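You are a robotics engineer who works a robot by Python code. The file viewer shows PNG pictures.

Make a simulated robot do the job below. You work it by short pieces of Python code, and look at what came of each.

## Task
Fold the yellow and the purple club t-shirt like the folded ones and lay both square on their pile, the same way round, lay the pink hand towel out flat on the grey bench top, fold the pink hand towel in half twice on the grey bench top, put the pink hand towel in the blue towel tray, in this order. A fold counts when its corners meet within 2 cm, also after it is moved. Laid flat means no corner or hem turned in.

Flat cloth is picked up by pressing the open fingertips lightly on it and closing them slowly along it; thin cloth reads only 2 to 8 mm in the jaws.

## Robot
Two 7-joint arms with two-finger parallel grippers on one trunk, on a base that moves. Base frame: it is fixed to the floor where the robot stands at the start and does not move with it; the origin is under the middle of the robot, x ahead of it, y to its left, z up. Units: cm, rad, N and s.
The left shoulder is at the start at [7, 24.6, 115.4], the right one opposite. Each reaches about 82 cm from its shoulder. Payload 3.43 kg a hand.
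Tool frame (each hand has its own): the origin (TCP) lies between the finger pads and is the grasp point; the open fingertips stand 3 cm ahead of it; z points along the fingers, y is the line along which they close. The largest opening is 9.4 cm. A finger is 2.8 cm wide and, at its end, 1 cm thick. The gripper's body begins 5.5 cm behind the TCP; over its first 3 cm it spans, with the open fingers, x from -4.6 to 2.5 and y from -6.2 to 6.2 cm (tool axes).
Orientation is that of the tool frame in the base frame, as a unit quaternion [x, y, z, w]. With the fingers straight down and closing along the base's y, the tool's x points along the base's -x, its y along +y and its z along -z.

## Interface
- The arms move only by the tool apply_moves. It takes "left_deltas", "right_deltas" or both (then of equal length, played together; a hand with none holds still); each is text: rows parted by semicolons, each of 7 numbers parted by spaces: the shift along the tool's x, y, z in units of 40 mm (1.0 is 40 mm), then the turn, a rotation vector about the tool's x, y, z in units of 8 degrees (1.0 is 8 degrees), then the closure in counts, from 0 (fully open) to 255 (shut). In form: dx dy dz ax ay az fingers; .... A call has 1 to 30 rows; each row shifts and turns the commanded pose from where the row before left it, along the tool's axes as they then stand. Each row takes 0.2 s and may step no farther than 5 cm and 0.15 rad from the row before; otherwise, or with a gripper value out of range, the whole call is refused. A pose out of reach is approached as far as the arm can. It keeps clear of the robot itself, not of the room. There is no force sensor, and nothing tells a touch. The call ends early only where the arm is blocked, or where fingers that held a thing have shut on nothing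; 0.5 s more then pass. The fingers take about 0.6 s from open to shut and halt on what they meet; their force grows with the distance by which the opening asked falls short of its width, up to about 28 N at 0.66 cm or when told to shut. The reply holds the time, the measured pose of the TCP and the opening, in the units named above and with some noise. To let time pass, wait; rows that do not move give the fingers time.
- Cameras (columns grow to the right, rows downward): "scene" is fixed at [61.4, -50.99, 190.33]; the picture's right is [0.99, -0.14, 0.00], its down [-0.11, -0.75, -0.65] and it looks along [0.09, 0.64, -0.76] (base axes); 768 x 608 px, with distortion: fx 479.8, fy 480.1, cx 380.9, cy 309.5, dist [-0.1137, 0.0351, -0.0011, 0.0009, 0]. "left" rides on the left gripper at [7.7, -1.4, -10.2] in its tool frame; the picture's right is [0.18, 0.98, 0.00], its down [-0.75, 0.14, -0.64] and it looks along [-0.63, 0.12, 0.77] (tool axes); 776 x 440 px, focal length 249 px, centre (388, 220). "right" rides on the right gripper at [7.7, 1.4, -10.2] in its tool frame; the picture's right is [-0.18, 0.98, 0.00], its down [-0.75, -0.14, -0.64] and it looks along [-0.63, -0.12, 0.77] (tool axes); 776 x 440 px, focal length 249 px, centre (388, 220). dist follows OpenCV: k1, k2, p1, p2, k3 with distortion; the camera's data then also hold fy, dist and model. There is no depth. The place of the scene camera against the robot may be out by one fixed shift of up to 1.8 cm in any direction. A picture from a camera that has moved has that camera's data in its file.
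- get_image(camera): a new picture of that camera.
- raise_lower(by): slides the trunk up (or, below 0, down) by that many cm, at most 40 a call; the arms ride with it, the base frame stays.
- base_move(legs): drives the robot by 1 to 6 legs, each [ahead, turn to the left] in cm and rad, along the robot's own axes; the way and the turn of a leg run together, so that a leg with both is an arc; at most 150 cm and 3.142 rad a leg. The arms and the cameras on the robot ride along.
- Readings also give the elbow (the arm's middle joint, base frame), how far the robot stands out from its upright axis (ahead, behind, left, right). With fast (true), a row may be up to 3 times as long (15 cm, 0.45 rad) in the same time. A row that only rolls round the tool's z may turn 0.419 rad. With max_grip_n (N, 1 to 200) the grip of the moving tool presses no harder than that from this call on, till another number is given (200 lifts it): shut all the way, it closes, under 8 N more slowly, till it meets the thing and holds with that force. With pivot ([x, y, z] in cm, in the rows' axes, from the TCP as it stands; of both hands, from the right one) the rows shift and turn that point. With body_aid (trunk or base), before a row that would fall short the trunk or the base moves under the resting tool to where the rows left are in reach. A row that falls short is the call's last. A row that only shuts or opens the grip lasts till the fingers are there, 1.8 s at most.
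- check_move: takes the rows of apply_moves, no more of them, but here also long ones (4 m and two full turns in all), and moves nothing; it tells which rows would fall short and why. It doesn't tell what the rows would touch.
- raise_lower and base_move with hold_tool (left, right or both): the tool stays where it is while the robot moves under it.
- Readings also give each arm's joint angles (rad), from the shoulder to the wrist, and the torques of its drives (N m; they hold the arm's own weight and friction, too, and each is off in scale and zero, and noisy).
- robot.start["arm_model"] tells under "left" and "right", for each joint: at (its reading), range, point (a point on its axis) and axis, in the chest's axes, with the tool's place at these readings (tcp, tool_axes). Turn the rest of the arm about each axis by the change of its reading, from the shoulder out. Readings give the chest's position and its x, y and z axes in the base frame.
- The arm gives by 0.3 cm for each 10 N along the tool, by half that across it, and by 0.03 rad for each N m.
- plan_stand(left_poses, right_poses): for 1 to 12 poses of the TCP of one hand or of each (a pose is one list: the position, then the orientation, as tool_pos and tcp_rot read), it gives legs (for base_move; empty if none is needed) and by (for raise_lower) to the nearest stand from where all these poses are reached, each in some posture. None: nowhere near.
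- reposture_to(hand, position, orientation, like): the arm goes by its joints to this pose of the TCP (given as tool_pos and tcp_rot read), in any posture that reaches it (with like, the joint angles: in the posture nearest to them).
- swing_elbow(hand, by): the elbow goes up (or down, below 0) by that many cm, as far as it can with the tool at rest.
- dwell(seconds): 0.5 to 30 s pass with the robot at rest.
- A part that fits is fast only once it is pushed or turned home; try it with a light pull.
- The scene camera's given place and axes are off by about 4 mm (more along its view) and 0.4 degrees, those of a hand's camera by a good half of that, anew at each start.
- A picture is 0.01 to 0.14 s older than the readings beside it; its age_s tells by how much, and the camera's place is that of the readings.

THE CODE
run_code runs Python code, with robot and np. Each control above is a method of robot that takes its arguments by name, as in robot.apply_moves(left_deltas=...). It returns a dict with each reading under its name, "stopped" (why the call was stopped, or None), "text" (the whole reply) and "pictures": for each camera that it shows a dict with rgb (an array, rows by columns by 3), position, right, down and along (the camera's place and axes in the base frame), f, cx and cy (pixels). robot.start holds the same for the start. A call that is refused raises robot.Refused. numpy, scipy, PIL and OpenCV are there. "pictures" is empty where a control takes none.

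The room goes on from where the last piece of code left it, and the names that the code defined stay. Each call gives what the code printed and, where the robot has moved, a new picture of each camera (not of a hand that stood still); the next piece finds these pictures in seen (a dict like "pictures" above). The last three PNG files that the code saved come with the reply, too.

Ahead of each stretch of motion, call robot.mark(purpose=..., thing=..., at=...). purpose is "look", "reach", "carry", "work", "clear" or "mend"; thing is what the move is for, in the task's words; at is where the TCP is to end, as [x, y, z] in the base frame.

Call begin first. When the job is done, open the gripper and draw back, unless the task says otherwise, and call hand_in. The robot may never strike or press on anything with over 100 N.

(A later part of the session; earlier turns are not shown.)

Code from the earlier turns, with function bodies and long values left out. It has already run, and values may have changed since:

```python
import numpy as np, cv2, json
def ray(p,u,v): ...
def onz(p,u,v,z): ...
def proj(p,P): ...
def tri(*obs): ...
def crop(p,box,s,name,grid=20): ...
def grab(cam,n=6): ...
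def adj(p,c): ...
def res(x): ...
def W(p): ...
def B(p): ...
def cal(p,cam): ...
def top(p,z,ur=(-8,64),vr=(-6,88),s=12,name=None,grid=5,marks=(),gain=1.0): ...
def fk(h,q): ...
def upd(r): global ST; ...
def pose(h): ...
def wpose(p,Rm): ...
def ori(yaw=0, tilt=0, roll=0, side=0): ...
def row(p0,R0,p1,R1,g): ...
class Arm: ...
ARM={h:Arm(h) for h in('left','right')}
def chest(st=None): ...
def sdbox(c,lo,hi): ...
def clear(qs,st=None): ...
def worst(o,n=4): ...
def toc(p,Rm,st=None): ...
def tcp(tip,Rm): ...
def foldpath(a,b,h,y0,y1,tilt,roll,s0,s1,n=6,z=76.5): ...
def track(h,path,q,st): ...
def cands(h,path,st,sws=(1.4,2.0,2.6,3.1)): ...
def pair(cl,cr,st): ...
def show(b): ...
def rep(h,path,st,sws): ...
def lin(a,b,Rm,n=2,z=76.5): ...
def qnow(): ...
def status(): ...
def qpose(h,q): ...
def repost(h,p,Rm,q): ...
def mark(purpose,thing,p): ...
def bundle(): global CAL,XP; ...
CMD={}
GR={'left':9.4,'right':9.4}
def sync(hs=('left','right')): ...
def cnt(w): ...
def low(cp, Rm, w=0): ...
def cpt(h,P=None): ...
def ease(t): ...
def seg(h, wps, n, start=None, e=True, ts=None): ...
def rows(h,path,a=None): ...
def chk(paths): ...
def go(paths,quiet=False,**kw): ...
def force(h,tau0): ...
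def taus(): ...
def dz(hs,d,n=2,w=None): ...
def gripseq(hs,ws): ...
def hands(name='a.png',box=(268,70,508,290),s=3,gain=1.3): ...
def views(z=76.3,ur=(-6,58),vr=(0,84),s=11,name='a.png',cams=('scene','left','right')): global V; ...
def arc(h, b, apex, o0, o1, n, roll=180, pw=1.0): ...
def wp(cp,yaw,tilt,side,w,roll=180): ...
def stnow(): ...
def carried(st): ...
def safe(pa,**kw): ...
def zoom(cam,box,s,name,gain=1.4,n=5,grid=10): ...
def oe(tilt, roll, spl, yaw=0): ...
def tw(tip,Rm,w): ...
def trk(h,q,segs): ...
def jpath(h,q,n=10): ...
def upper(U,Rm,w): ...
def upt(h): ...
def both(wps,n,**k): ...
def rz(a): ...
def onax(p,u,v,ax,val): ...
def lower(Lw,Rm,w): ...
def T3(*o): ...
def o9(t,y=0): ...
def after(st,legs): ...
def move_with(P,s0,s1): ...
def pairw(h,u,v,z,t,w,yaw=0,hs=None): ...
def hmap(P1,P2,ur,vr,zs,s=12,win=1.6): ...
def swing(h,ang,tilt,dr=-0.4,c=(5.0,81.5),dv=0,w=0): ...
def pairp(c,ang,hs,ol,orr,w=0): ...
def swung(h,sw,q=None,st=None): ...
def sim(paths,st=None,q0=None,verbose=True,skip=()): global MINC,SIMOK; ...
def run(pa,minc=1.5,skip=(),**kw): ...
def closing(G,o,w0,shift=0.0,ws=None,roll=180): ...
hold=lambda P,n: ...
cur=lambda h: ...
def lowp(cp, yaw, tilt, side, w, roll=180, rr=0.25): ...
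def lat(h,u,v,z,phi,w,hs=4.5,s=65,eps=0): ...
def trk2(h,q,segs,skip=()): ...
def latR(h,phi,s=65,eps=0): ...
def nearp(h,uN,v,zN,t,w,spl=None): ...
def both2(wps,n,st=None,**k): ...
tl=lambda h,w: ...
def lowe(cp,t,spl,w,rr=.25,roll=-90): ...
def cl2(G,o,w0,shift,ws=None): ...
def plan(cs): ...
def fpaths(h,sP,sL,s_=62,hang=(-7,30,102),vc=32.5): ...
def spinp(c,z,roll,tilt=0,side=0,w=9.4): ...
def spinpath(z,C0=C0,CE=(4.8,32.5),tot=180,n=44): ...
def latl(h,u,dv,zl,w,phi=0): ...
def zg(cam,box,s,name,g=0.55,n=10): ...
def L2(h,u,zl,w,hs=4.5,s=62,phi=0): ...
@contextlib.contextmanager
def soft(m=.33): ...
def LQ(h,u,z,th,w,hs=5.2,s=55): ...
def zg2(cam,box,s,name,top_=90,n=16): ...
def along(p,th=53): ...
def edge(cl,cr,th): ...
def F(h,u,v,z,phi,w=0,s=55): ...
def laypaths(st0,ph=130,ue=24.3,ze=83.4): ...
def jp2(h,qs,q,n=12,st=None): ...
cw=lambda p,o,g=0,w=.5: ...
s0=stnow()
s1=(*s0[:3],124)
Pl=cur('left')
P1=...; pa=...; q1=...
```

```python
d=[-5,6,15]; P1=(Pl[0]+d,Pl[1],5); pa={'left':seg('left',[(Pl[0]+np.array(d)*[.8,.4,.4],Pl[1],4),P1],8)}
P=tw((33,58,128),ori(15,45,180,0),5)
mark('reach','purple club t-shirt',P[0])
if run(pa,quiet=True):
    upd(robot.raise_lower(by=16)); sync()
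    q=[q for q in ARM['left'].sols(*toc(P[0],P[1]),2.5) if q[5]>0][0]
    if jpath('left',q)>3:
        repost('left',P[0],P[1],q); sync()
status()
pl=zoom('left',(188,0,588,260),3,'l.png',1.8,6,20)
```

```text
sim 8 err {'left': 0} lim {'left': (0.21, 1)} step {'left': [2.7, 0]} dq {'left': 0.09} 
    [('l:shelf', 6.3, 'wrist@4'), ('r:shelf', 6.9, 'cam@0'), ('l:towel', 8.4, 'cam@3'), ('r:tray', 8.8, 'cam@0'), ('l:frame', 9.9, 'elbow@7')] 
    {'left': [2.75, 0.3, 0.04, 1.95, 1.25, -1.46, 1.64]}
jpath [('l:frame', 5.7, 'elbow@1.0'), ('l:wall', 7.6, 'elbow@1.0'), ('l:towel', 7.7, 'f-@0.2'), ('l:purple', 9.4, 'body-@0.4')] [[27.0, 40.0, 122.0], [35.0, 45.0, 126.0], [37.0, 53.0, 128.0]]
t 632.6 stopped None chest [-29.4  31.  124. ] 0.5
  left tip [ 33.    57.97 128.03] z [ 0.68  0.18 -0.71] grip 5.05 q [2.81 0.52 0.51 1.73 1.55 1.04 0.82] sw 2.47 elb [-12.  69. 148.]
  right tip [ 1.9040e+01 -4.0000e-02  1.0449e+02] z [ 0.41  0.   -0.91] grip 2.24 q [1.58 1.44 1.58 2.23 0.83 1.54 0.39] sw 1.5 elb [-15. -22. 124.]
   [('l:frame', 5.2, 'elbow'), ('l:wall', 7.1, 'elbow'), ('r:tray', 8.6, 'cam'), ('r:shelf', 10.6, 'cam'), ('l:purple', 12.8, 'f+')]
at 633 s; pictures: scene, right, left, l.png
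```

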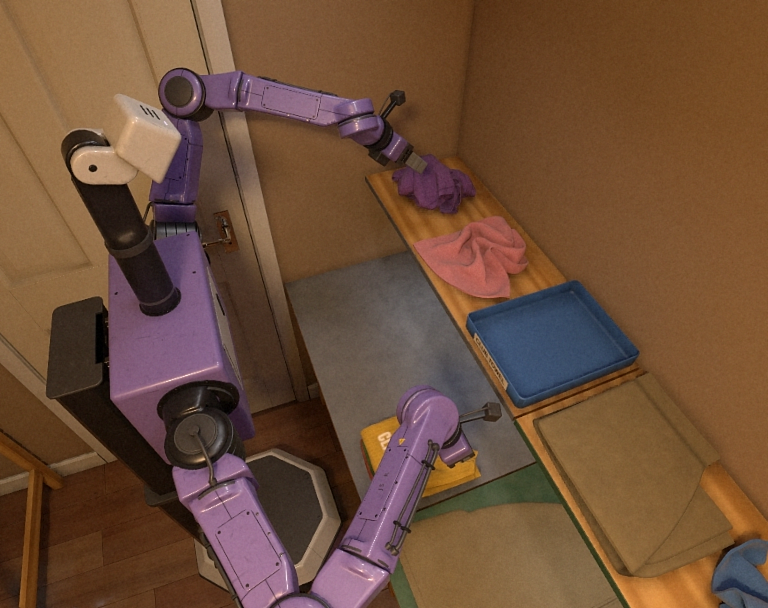

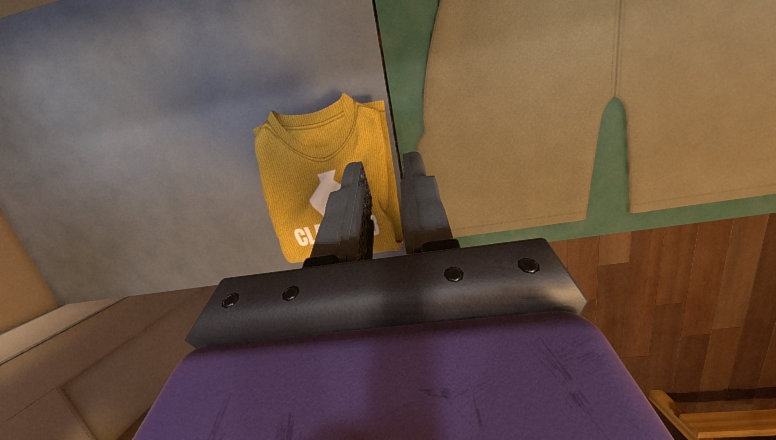

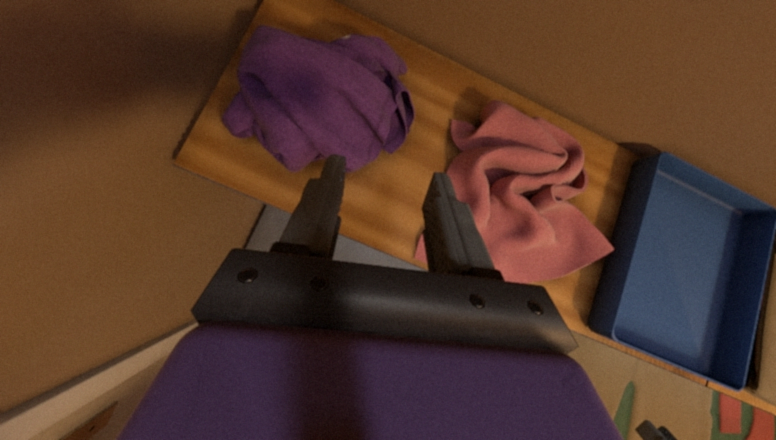

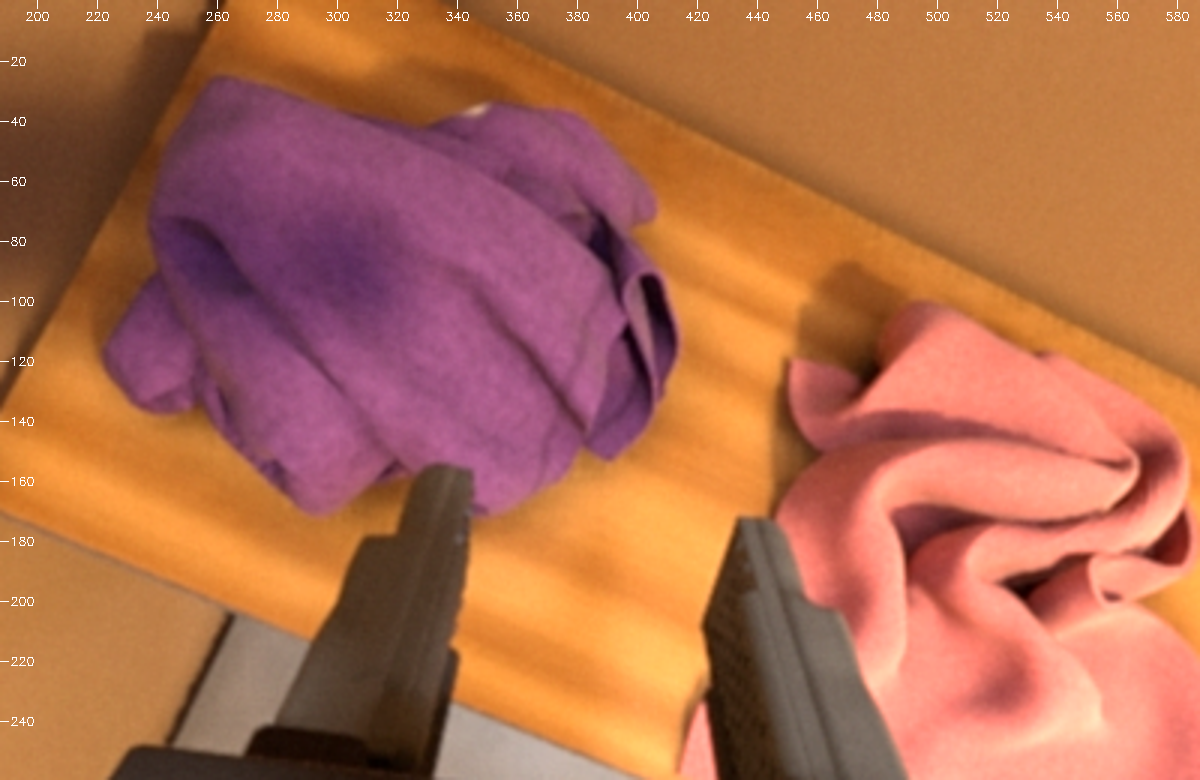

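```python
def zc(cam,box,s,name,n=20,g=.8,gain=2.4,grid=10,sharp=0):
    ps_=[robot.get_image(camera=cam) for i in range(n)]; ps_=[r['pictures'][cam] if 'pictures' in r else r for r in ps_]
    p=dict(ps_[-1]); a=np.mean([q['rgb'].astype(float) for q in ps_],0)
    for k in('position','right','down','along'): p[k]=np.mean([q[k] for q in ps_],0)
    if sharp: a=a+sharp*(a-cv2.GaussianBlur(a,(0,0),1.5))
    p['rgb']=(255*np.clip(a*gain/255,0,1)**g).astype(np.uint8); p=cal(p,cam); crop(p,box,s,name,grid); return p
pl=zc('left',(320,20,430,185),7,'l.png',30,1,2.2,10,1.5)
ps=zc('scene',(405,160,485,222),14,'s.png',30,1,2.3,10,1.0)
```

```text
at 633 s; pictures: l.png, s.png
```

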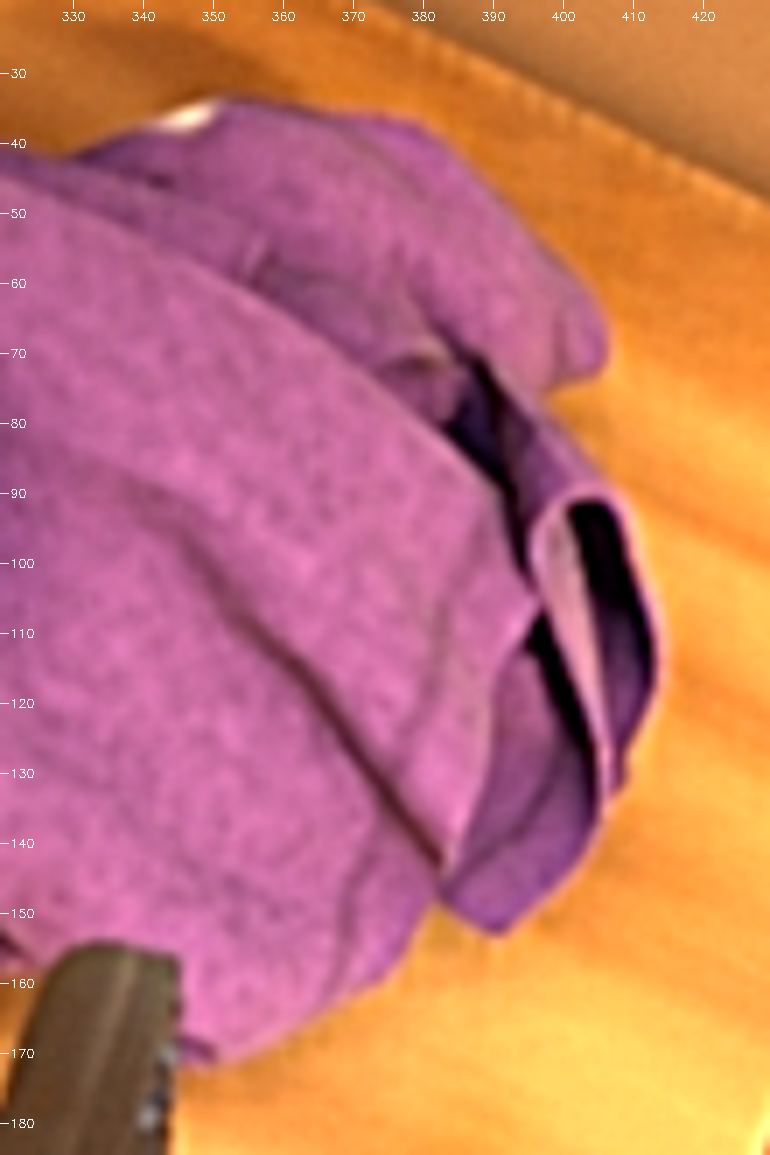

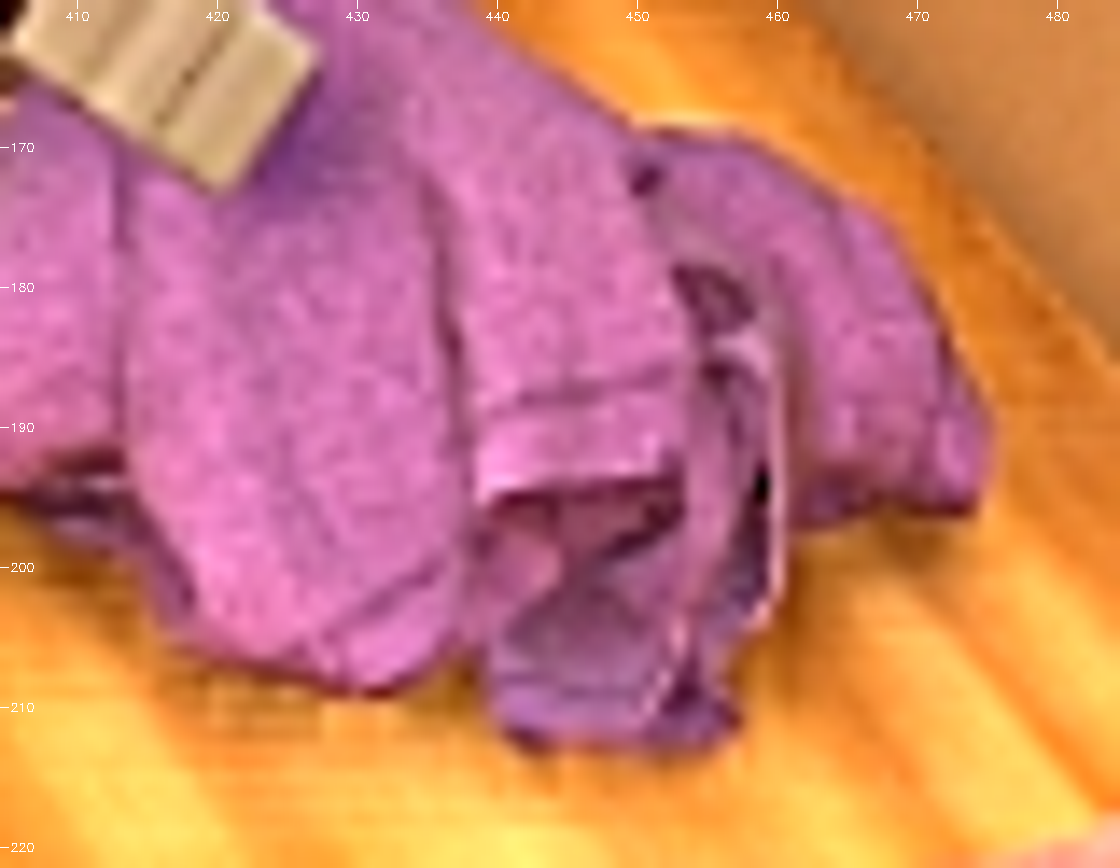

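```python
for n,a,b in [('A',(438.5,195.5),(383,144)),('B',(453,193),(396,106)),('C',(442,213),(390,153)),('D',(457,211),(409,131)),('loop',(457,184),(402,90)),('far',(474.5,193),(406,71)),('front',(430,208.5),(370,161))]:
    print(n,T3((ps,*a),(pl,*b)))
q0=qnow()
for tip,o in [((42,50,120),(50,45,180,0)),((43,50,118),(60,55,180,0)),((41,51,119),(40,40,180,0))]:
    P=tw(tip,ori(*o),4)
    with soft(): sim({'left':seg('left',[P],10)})
```

```text
A (array([ 40.9,  59.6, 114.9]), [0.31, 0.31])
B (array([ 45.8,  60.1, 114.3]), [0.1, 0.1])
C (array([ 42. ,  58.5, 109.8]), [0.13, 0.13])
D (array([ 45.8,  57.3, 110.3]), [0.09, 0.09])
loop (array([ 46.4,  60. , 116.8]), [0.05, 0.05])
far (array([ 52.7,  60.9, 111.8]), [0.15, 0.15])
front (array([ 39.5,  60.5, 110.5]), [0.07, 0.07])
sim 10 err {'left': 0} lim {'left': (0.18, 1)} step {'left': [2.0, 0.08]} dq {'left': 0.12} 
    [('l:frame', 6.1, 'elbow@0'), ('l:purple', 7.4, 'f-@6'), ('l:towel', 7.4, 'f+@9'), ('l:wall', 8.0, 'elbow@0'), ('r:tray', 8.6, 'cam@0')] 
    {'left': [2.24, -0.11, 0.47, 0.92, 1.6, 1.47, 1.11]}
sim 10 err {'left': 0} lim {'left': (0.13, 2)} step {'left': [2.3, 0.105]} dq {'left': 0.17} 
    [('l:towel', 4.6, 'f+@9'), ('l:frame', 6.3, 'elbow@0'), ('l:purple', 6.6, 'f-@5'), ('l:wall', 8.2, 'elbow@0'), ('r:tray', 8.6, 'cam@0')] 
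    {'left': [2.06, -0.27, 0.33, 0.68, 1.5, 1.63, 1.19]}
sim 10 err {'left': 0} lim {'left': (0.18, 1)} step {'left': [1.9, 0.058]} dq {'left': 0.09} 
    [('l:frame', 5.9, 'elbow@0'), ('l:purple', 5.9, 'f-@7'), ('l:towel', 6.8, 'f+@9'), ('l:wall', 7.8, 'elbow@0'), ('r:tray', 8.6, 'cam@0')] 
    {'left': [2.33, 0.05, 0.54, 1.14, 1.63, 1.31, 1.07]}
at 633 s; pictures: none, as the robot has not moved
```

```python
oc=(55,45,0)
P=tw((40.3,53.5,116.5),ori(55,45,180,0),4)
pa={'left':seg('left',[tw((38,54.5,123),ori(38,45,180,0),4.5),P],12)}
mark('reach','purple club t-shirt',lowp((42.5,59.3,109.8),*oc,3.5)[0])
with soft():
    sim({'left':pa['left']+seg('left',[lowp((42.5,59.3,109.8),*oc,3.5)],5,start=P)},skip=('purple',))
run(pa,skip=('purple','towel'))
pl=zc('left',(290,20,500,200),5.5,'l.png',20,1,2.4,10,1.2)
```

```text
sim 17 err {'left': 0} lim {'left': (0.18, 1)} step {'left': [2.2, 0.079]} dq {'left': 0.07} 
    [('l:towel', -0.5, 'body+@16'), ('l:shelf', 3.3, 'f+@16'), ('l:frame', 6.1, 'elbow@0'), ('l:wall', 8.0, 'elbow@0'), ('r:tray', 8.6, 'cam@0')] 
    {'left': [2.14, 0.04, 0.39, 1.05, 1.53, 1.28, 1.34]}
sim 12 err {'left': 0} lim {'left': (0.18, 1)} step {'left': [1.6, 0.079]} dq {'left': 0.07} 
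    [('l:frame', 6.1, 'elbow@0'), ('l:wall', 8.0, 'elbow@0'), ('r:tray', 8.6, 'cam@0'), ('l:shelf', 9.1, 'f+@11'), ('r:shelf', 10.6, 'cam@0')] 
    {'left': [2.26, -0.05, 0.44, 1.08, 1.57, 1.43, 1.28]}
err {'left': ([-0.04, 0.08, -0.12], 0.005)}
t 635.8 stopped None chest [-29.4  31.  124. ] 0.5
  left tip [ 40.26  53.58 116.38] z [ 0.41  0.58 -0.71] grip 4.16 q [ 2.26 -0.04  0.45  1.09  1.55  1.43  1.28] sw 2.91 elb [  1.  53. 140.]
  right tip [ 1.9060e+01 -5.0000e-02  1.0449e+02] z [ 0.41  0.   -0.91] grip 2.24 q [1.58 1.44 1.58 2.23 0.83 1.54 0.39] sw 1.5 elb [-15. -22. 124.]
   [('l:purple', 3.8, 'f-'), ('l:towel', 3.8, 'f+'), ('r:tray', 8.6, 'cam'), ('l:shelf', 9.0, 'f+'), ('r:shelf', 10.6, 'cam')]
at 636 s; pictures: scene, left, l.png
```

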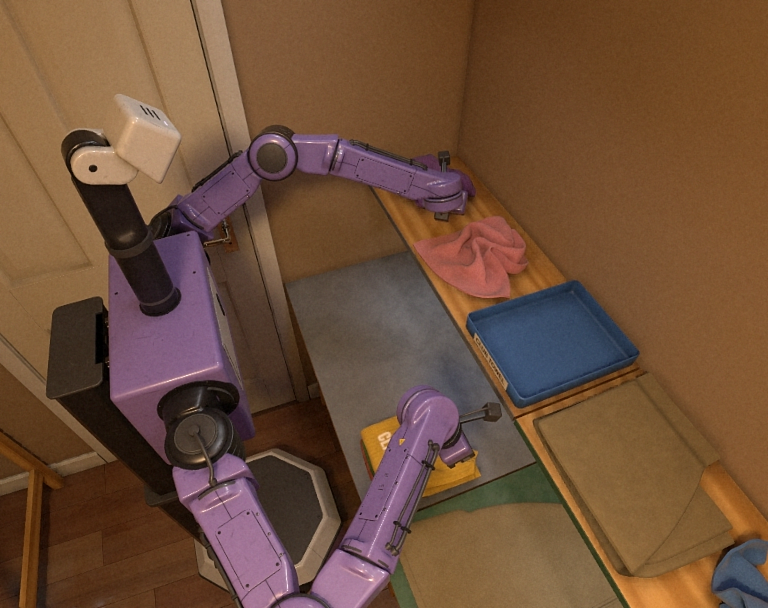

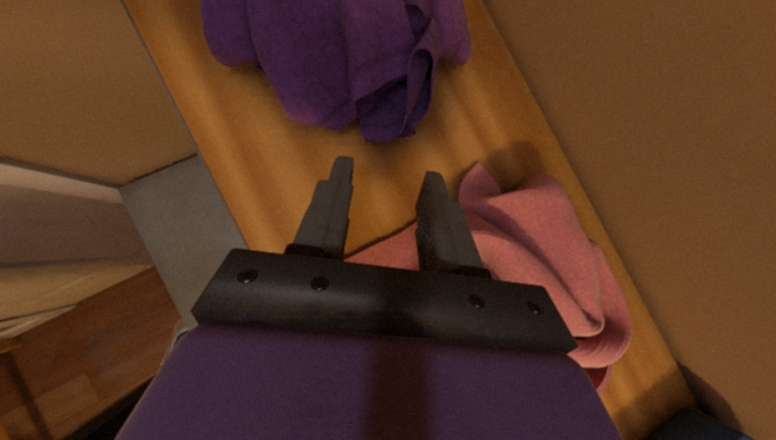

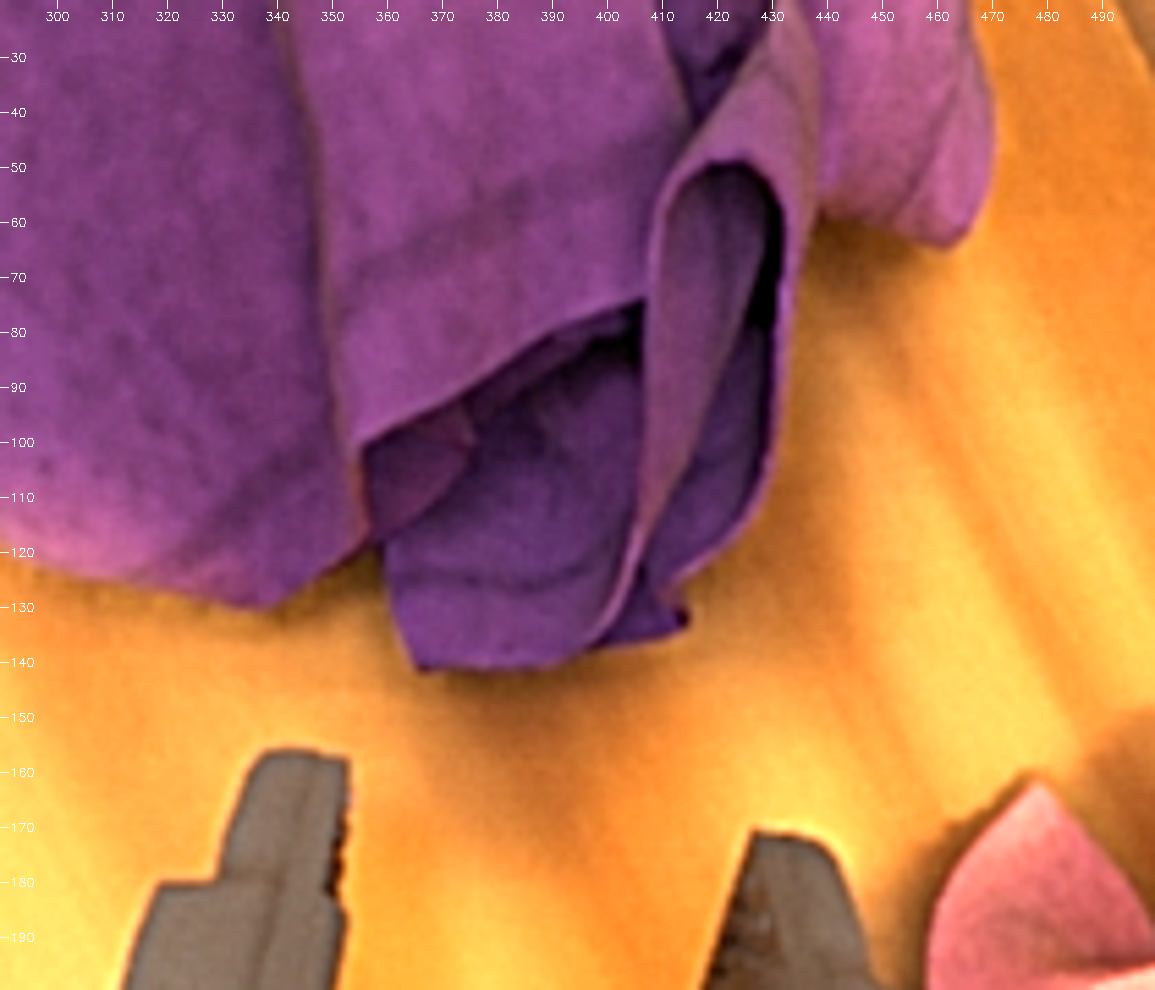

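```python
print(T3((ps,442,213),(pl,366,141)),T3((ps,457,211),(pl,415,132)))
for xy in [(366,141),(361,128),(359,118),(390,140),(403,128)]: print(xy,onax(pl,*xy,2,110.0).round(2),onax(pl,*xy,2,110.8).round(2))
top(pl,110,(34,54),(48,68),45,'t.png',grid=2,gain=1.0);
```

```text
(array([ 42. ,  58.6, 109.8]), [0.2, 0.2]) (array([ 46.1,  57.4, 110.2]), [0.04, 0.04])
(366, 141) [ 41.76  58.58 110.  ] [ 41.58  58.3  110.8 ]
(361, 128) [ 41.9   59.82 110.  ] [ 41.72  59.49 110.8 ]
(359, 118) [ 42.16  60.7  110.  ] [ 41.96  60.35 110.8 ]
(390, 140) [ 43.74  57.77 110.  ] [ 43.49  57.52 110.8 ]
(403, 128) [ 45.34  58.26 110.  ] [ 45.03  58.   110.8 ]
at 636 s; pictures: t.png
```

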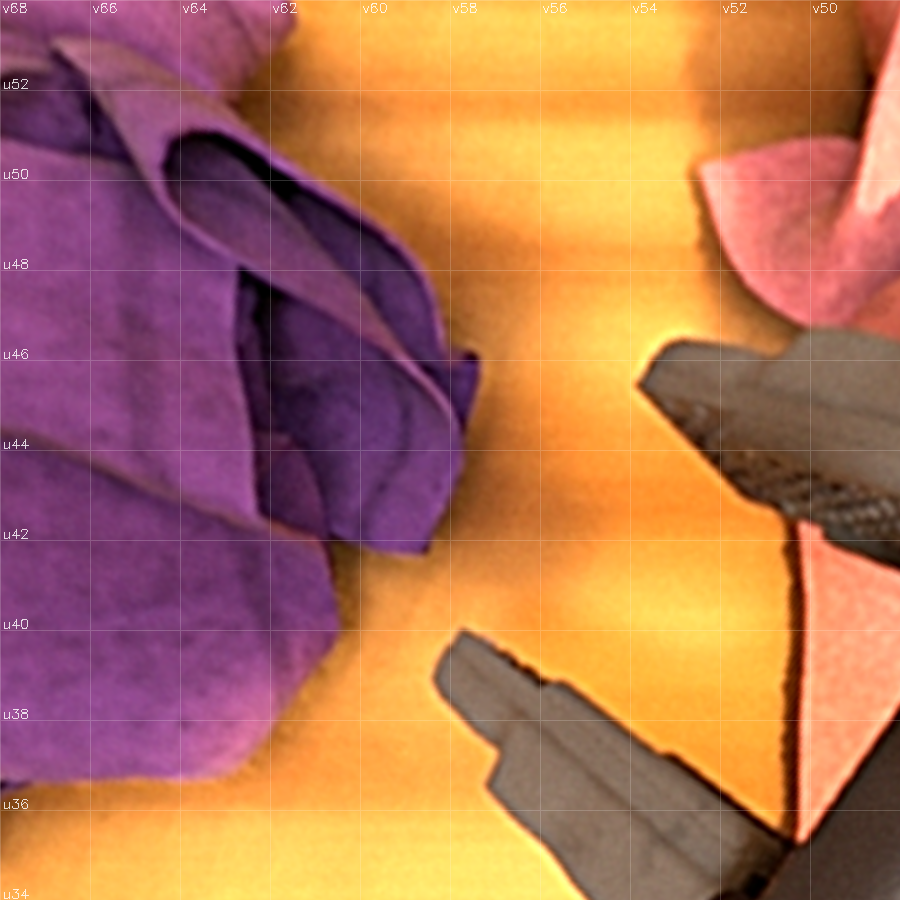

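```python
ZS=109.7
for oc in [(75,42,-10),(70,42,-8),(78,40,-14)]:
    G=np.array([42.5,58.6,ZS+.05])
    p=seg('left',[lowp(G+[-.3,-1.5,3],*oc,3.2),lowp(G,*oc,3.2)],8)
    with soft(): qq=sim({'left':p+cl2(G,oc,3.2,-.3)},skip=('purple',))
    tp,Rm,w=p[-1]; print([ (tp+Rm@np.array(l)).round(1).tolist() for l in [(-4.6,6.2,-5.5),(-4.6,-6.2,-5.5),(-4.6,6.2,-8.5),(1.4,1.6,3),(1.4,-1.6,3),(-1.4,1.6,3),(-1.4,-1.6,3)]])
```

```text
sim 13 err {'left': 0} lim {'left': (0.35, 2)} step {'left': [1.7, 0.084]} dq {'left': 0.06} 
    [('l:towel', -0.7, 'body-@11'), ('l:shelf', 3.1, 'f-@11'), ('r:tray', 8.6, 'cam@0'), ('r:shelf', 10.6, 'cam@0'), ('l:back', 12.8, 'body+@11')] 
    {'left': [2.02, -0.03, 0.39, 0.79, 1.57, 1.49, 1.5]}
[[45.5, 48.4, 115.2], [33.7, 51.5, 113.1], [44.6, 46.5, 117.4], [44.1, 59.2, 112.2], [41.1, 60.1, 111.6], [43.9, 57.1, 110.3], [40.9, 58.0, 109.8]]
sim 13 err {'left': 0.01} lim {'left': (0.36, 2)} step {'left': [1.6, 0.066]} dq {'left': 0.05} 
    [('l:towel', -0.6, 'body-@11'), ('l:shelf', 3.1, 'f-@11'), ('r:tray', 8.6, 'cam@0'), ('r:shelf', 10.6, 'cam@0'), ('l:back', 13.2, 'f+@11')] 
    {'left': [2.05, -0.01, 0.4, 0.86, 1.57, 1.43, 1.46]}
[[44.7, 48.1, 115.0], [33.2, 52.3, 113.2], [43.8, 46.3, 117.2], [44.2, 59.1, 112.1], [41.2, 60.2, 111.6], [43.8, 57.0, 110.2], [40.8, 58.1, 109.8]]
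sim 13 err {'left': 0.01} lim {'left': (0.36, 2)} step {'left': [1.8, 0.098]} dq {'left': 0.07} 
    [('l:towel', -0.7, 'body-@11'), ('l:shelf', 3.0, 'f-@11'), ('r:tray', 8.6, 'cam@0'), ('r:shelf', 10.6, 'cam@0'), ('l:back', 12.9, 'body+@11')] 
    {'left': [2.04, -0.01, 0.4, 0.84, 1.58, 1.45, 1.61]}
[[45.7, 48.7, 116.0], [33.9, 51.2, 113.0], [44.7, 47.0, 118.3], [44.0, 59.4, 112.4], [41.0, 60.0, 111.6], [44.0, 57.2, 110.6], [41.0, 57.8, 109.8]]
at 636 s; pictures: none, as the robot has not moved
```

```python
oc=(73,41,-9); G=np.array([42.55,59.1,ZS+.05])
p=seg('left',[lowp(G+[-.3,-1.2,3],*oc,3.2),lowp(G,*oc,3.2)],9)
run({'left':p},skip=('purple','towel'))
pl=zc('left',(300,60,480,230),5.5,'l.png',12,1,3.0,10,1.2)
```

```text
sim 9 err {'left': 0.01} lim {'left': (0.36, 2)} step {'left': [1.5, 0.067]} dq {'left': 0.05} 
    [('l:shelf', 3.4, 'f-@8'), ('r:tray', 8.6, 'cam@0'), ('r:shelf', 10.6, 'cam@0'), ('l:back', 13.2, 'body+@8'), ('l:chest', 16.2, 'elbow@0')] 
    {'left': [2.05, 0.0, 0.4, 0.85, 1.58, 1.45, 1.48]}
err {'left': ([-0.09, -0.03, 0.33], 0.011)}
t 638.0 stopped None chest [-29.5  30.9 124.1] 0.5
  left tip [ 42.46  59.09 111.27] z [ 0.31  0.6  -0.74] grip 3.22 q [2.05 0.   0.41 0.85 1.56 1.46 1.48] sw 2.83 elb [  4.  55. 135.]
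  right tip [ 18.95  -0.14 104.51] z [ 0.41  0.   -0.91] grip 2.24 q [1.58 1.44 1.58 2.23 0.83 1.54 0.39] sw 1.5 elb [-15. -22. 124.]
   [('l:purple', -1.1, 'f-'), ('l:towel', 0.1, 'body-'), ('l:shelf', 3.8, 'f-'), ('r:tray', 8.8, 'cam'), ('r:shelf', 10.7, 'cam')]
at 640 s; pictures: scene, left, l.png
```

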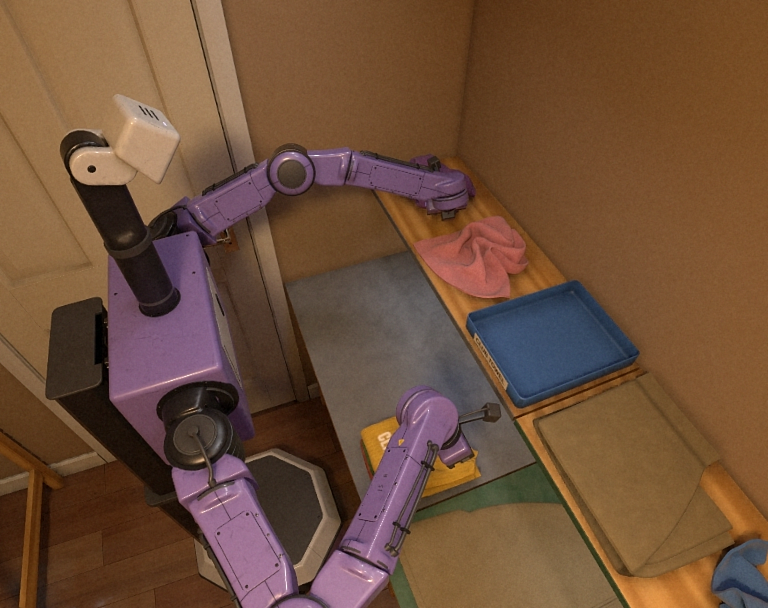

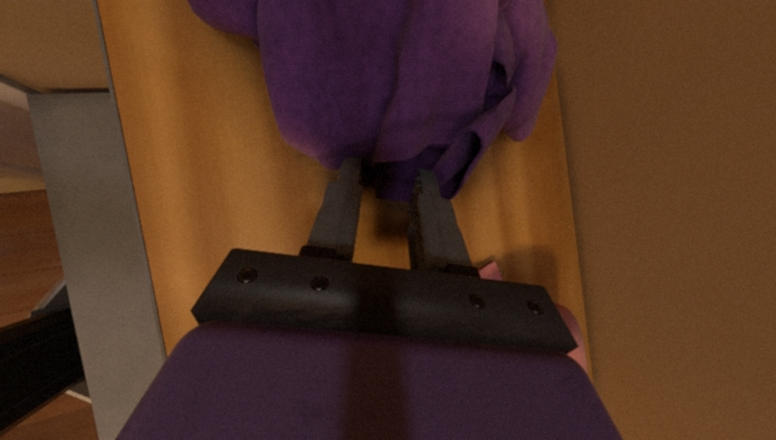

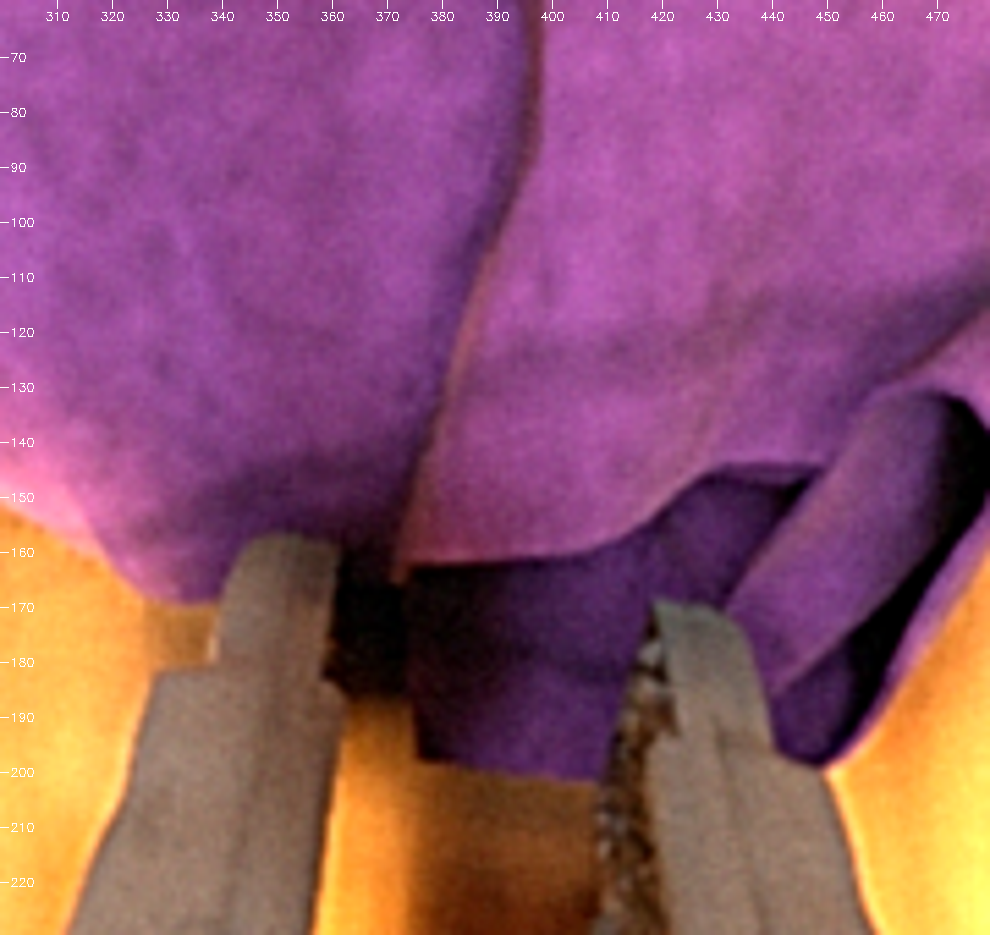

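```python
G2=G+[0,-.1,.15]
p=cl2(G2,oc,3.2,-.4)
p+=seg('left',[cw(G2+[-.3,-1.5,1.5],oc),cw(G2+[-1.5,-4,6],(65,43,-5))],6,start=p[-1])
run({'left':p},skip=('purple','towel'))
pl=zc('left',(280,30,500,230),4.5,'l.png',12,1,3.0,10,1.2)
```

```text
sim 11 err {'left': 0} lim {'left': (0.36, 2)} step {'left': [1.7, 0.043]} dq {'left': 0.04} 
    [('l:shelf', 3.3, 'f-@3'), ('r:tray', 8.8, 'cam@0'), ('r:shelf', 10.7, 'cam@0'), ('l:back', 12.8, 'body+@3'), ('l:chest', 16.4, 'elbow@10')] 
    {'left': [2.19, -0.04, 0.44, 0.93, 1.57, 1.52, 1.32]}
err {'left': ([-0.01, 0.12, -0.07], 0.003)}
t 645.2 stopped None chest [-29.4  31.  124. ] 0.5
  left tip [ 41.04  55.12 116.77] z [ 0.35  0.59 -0.73] grip 0.18 q [ 2.2  -0.05  0.41  0.94  1.6   1.51  1.33] sw 2.92 elb [  2.  53. 139.]
  right tip [ 1.903e+01 -1.000e-02  1.045e+02] z [ 0.41  0.   -0.91] grip 2.24 q [1.58 1.44 1.58 2.23 0.83 1.54 0.39] sw 1.5 elb [-15. -22. 124.]
   [('l:purple', 2.8, 'f-'), ('l:towel', 4.2, 'f-'), ('r:tray', 8.7, 'cam'), ('l:shelf', 9.3, 'f-'), ('r:shelf', 10.6, 'f-')]
at 645 s; pictures: scene, left, l.png
```

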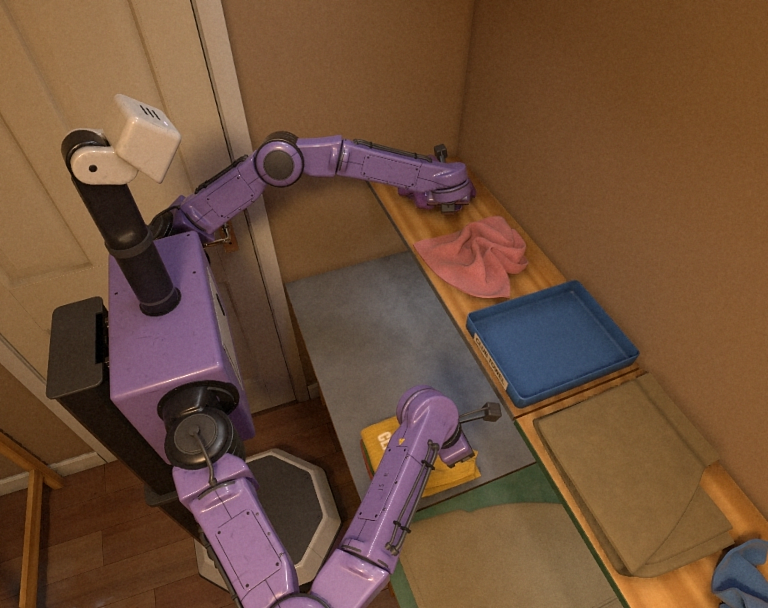

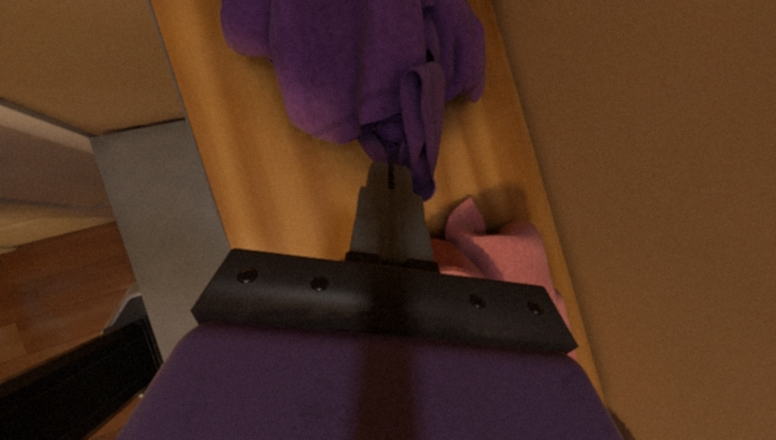

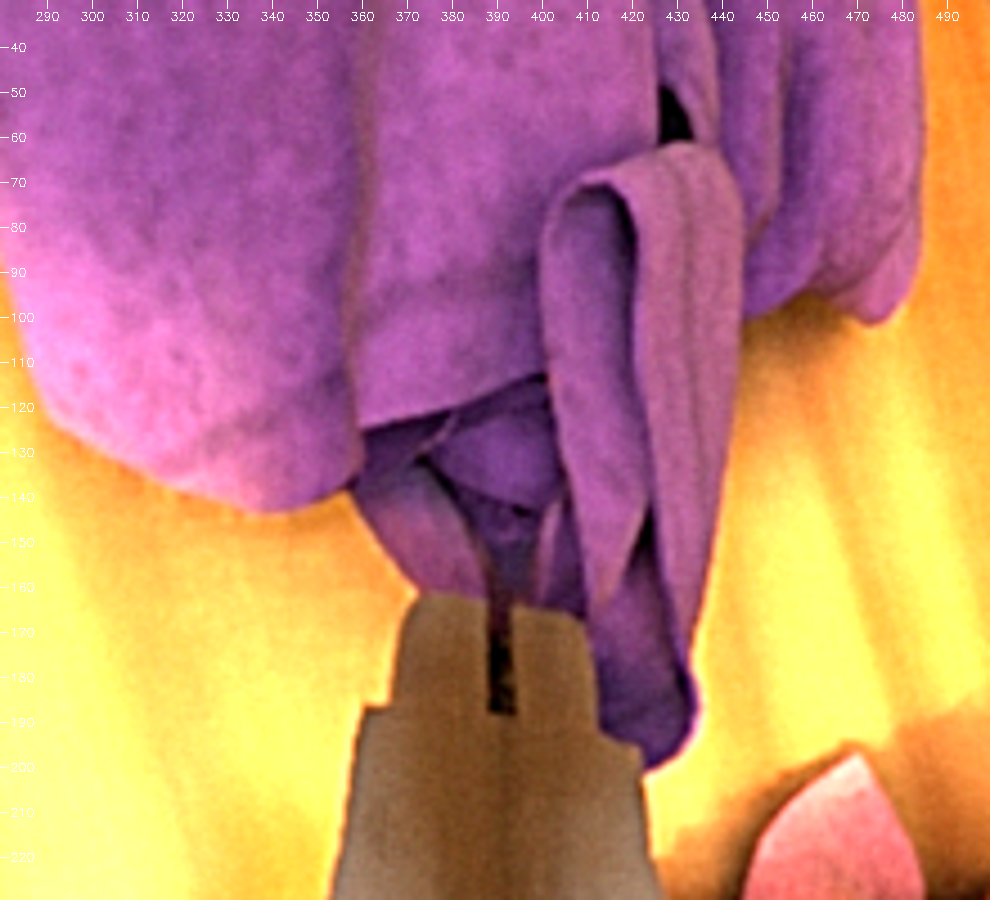

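```python
T=lambda tip,o,w=0,roll=180:tw(np.array(tip,float),ori(o[0],o[1],roll,o[2]),w)
p=seg('left',[T((41,59,128),(45,52,0)),T((41,60,142),(20,68,0)),T((38,57,153),(0,80,0))],22)
with soft():
    for k in (8,15,22):
        qq=sim({'left':p[:k]},skip=('purple','towel'))
        print(round(ARM['left'].swivel(ARM['left'].fk(qq['left'])[2]),2))
```

```text
sim 8 err {'left': 0.01} lim {'left': (0.36, 2)} step {'left': [2.0, 0.069]} dq {'left': 0.05} 
    [('r:tray', 8.7, 'cam@0'), ('l:shelf', 10.0, 'f-@0'), ('r:shelf', 10.6, 'f-@0'), ('l:back', 15.2, 'f+@0'), ('l:chest', 16.3, 'elbow@0')] 
    {'left': [2.5, 0.1, 0.42, 1.2, 1.52, 1.29, 1.09]}
2.86
sim 15 err {'left': 0.01} lim {'left': (0.19, 1)} step {'left': [2.1, 0.082]} dq {'left': 0.06} 
    [('r:tray', 8.7, 'cam@0'), ('l:frame', 9.5, 'elbow@14'), ('l:shelf', 10.0, 'f-@0'), ('r:shelf', 10.6, 'f-@0'), ('l:wall', 11.4, 'elbow@14')] 
    {'left': [2.78, 0.36, 0.49, 1.4, 1.39, 0.87, 0.95]}
2.59
sim 22 err {'left': 0.01} lim {'left': (0.09, 1)} step {'left': [2.1, 0.082]} dq {'left': 0.06} 
    [('l:frame', 5.3, 'elbow@21'), ('l:wall', 6.8, 'elbow@21'), ('r:tray', 8.7, 'cam@0'), ('l:shelf', 10.0, 'f-@0'), ('r:shelf', 10.6, 'f-@0')] 
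    {'left': [2.88, 0.55, 0.62, 1.44, 1.47, 0.66, 0.72]}
2.31
at 645 s; pictures: none, as the robot has not moved
```

```python
p=seg('left',[T((41,59,128),(52,52,0)),T((40.5,61,142),(40,66,0)),T((37,61,154),(32,76,0))],22)
mark('carry','purple club t-shirt',p[-1][0])
run({'left':p},minc=4,skip=('purple','towel'))
ps=zoom('scene',(280,0,560,300),3.3,'s.png',1.8,6,20)
```

```text
sim 22 err {'left': 0.01} lim {'left': (0.11, 1)} step {'left': [2.2, 0.052]} dq {'left': 0.04} 
    [('r:tray', 8.7, 'cam@0'), ('l:shelf', 10.0, 'f-@0'), ('r:shelf', 10.6, 'f-@0'), ('l:frame', 14.8, 'elbow@21'), ('l:back', 15.2, 'f+@0')] 
    {'left': [2.86, 0.17, 0.43, 1.21, 1.42, 1.14, 0.87]}
err {'left': ([0.03, -0.01, -0.04], 0.003)}
t 650.1 stopped None chest [-29.4  31.  124. ] 0.5
  left tip [ 37.03  60.98 153.96] z [ 0.82  0.51 -0.24] grip 0.18 q [2.86 0.18 0.45 1.21 1.39 1.15 0.87] sw 2.84 elb [-12.  60. 151.]
  right tip [ 1.9020e+01 -2.0000e-02  1.0449e+02] z [ 0.41  0.   -0.91] grip 2.24 q [1.58 1.44 1.58 2.23 0.83 1.54 0.39] sw 1.5 elb [-15. -22. 124.]
   [('r:tray', 8.7, 'cam'), ('r:shelf', 10.6, 'cam'), ('l:frame', 14.5, 'elbow'), ('l:wall', 16.4, 'elbow'), ('l:chest', 18.7, 'elbow')]
at 651 s; pictures: scene, left, s.png
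```

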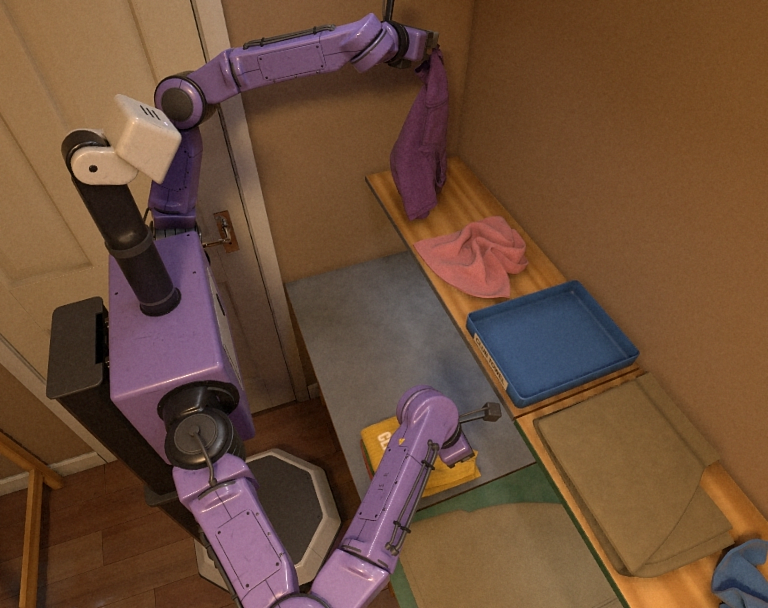

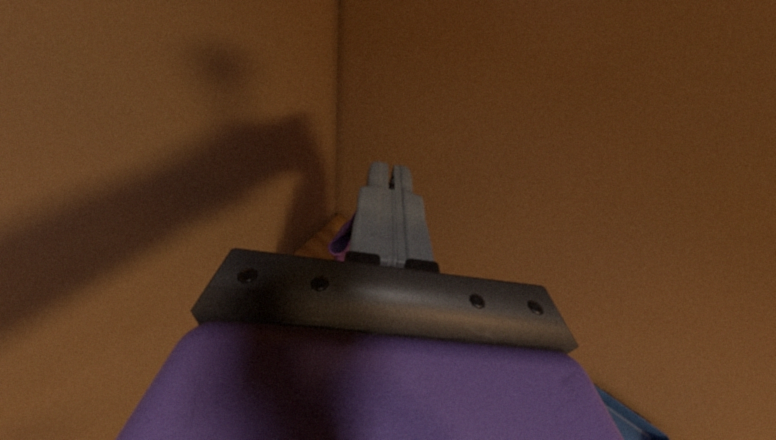

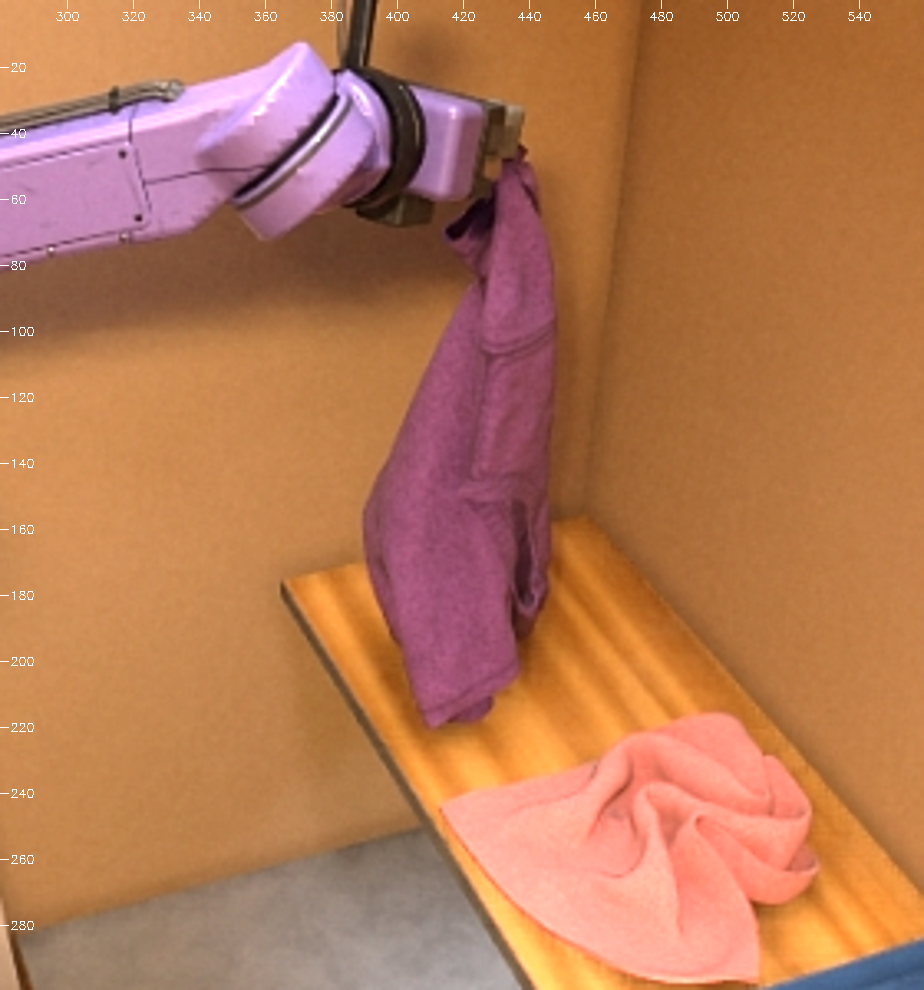

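```python
mark('carry','purple club t-shirt',CMD['left'][0]+[-26,0,0])
upd(robot.base_move(legs=[[-26,0]])); sync(); GR['left']=0; status()
ps=zoom('scene',(230,0,470,340),3.2,'s.png',1.9,6,20)
```

```text
t 653.6 stopped None chest [-55.6  30.7 124. ] 0.6
  left tip [ 10.87  60.93 153.84] z [ 0.82  0.52 -0.24] grip 0.18 q [2.85 0.18 0.45 1.21 1.39 1.15 0.87] sw 2.84 elb [-38.  60. 151.]
  right tip [ -7.05  -0.14 104.45] z [ 0.41  0.   -0.91] grip 2.24 q [1.58 1.44 1.58 2.23 0.83 1.54 0.39] sw 1.5 elb [-42. -22. 124.]
   [('l:wall', 16.6, 'elbow'), ('l:chest', 18.7, 'elbow'), ('l:frame', 19.5, 'f-'), ('r:chest', 25.6, 'fa3'), ('l:handle', 28.3, 'sh')]
at 655 s; pictures: scene, right, left, s.png
```

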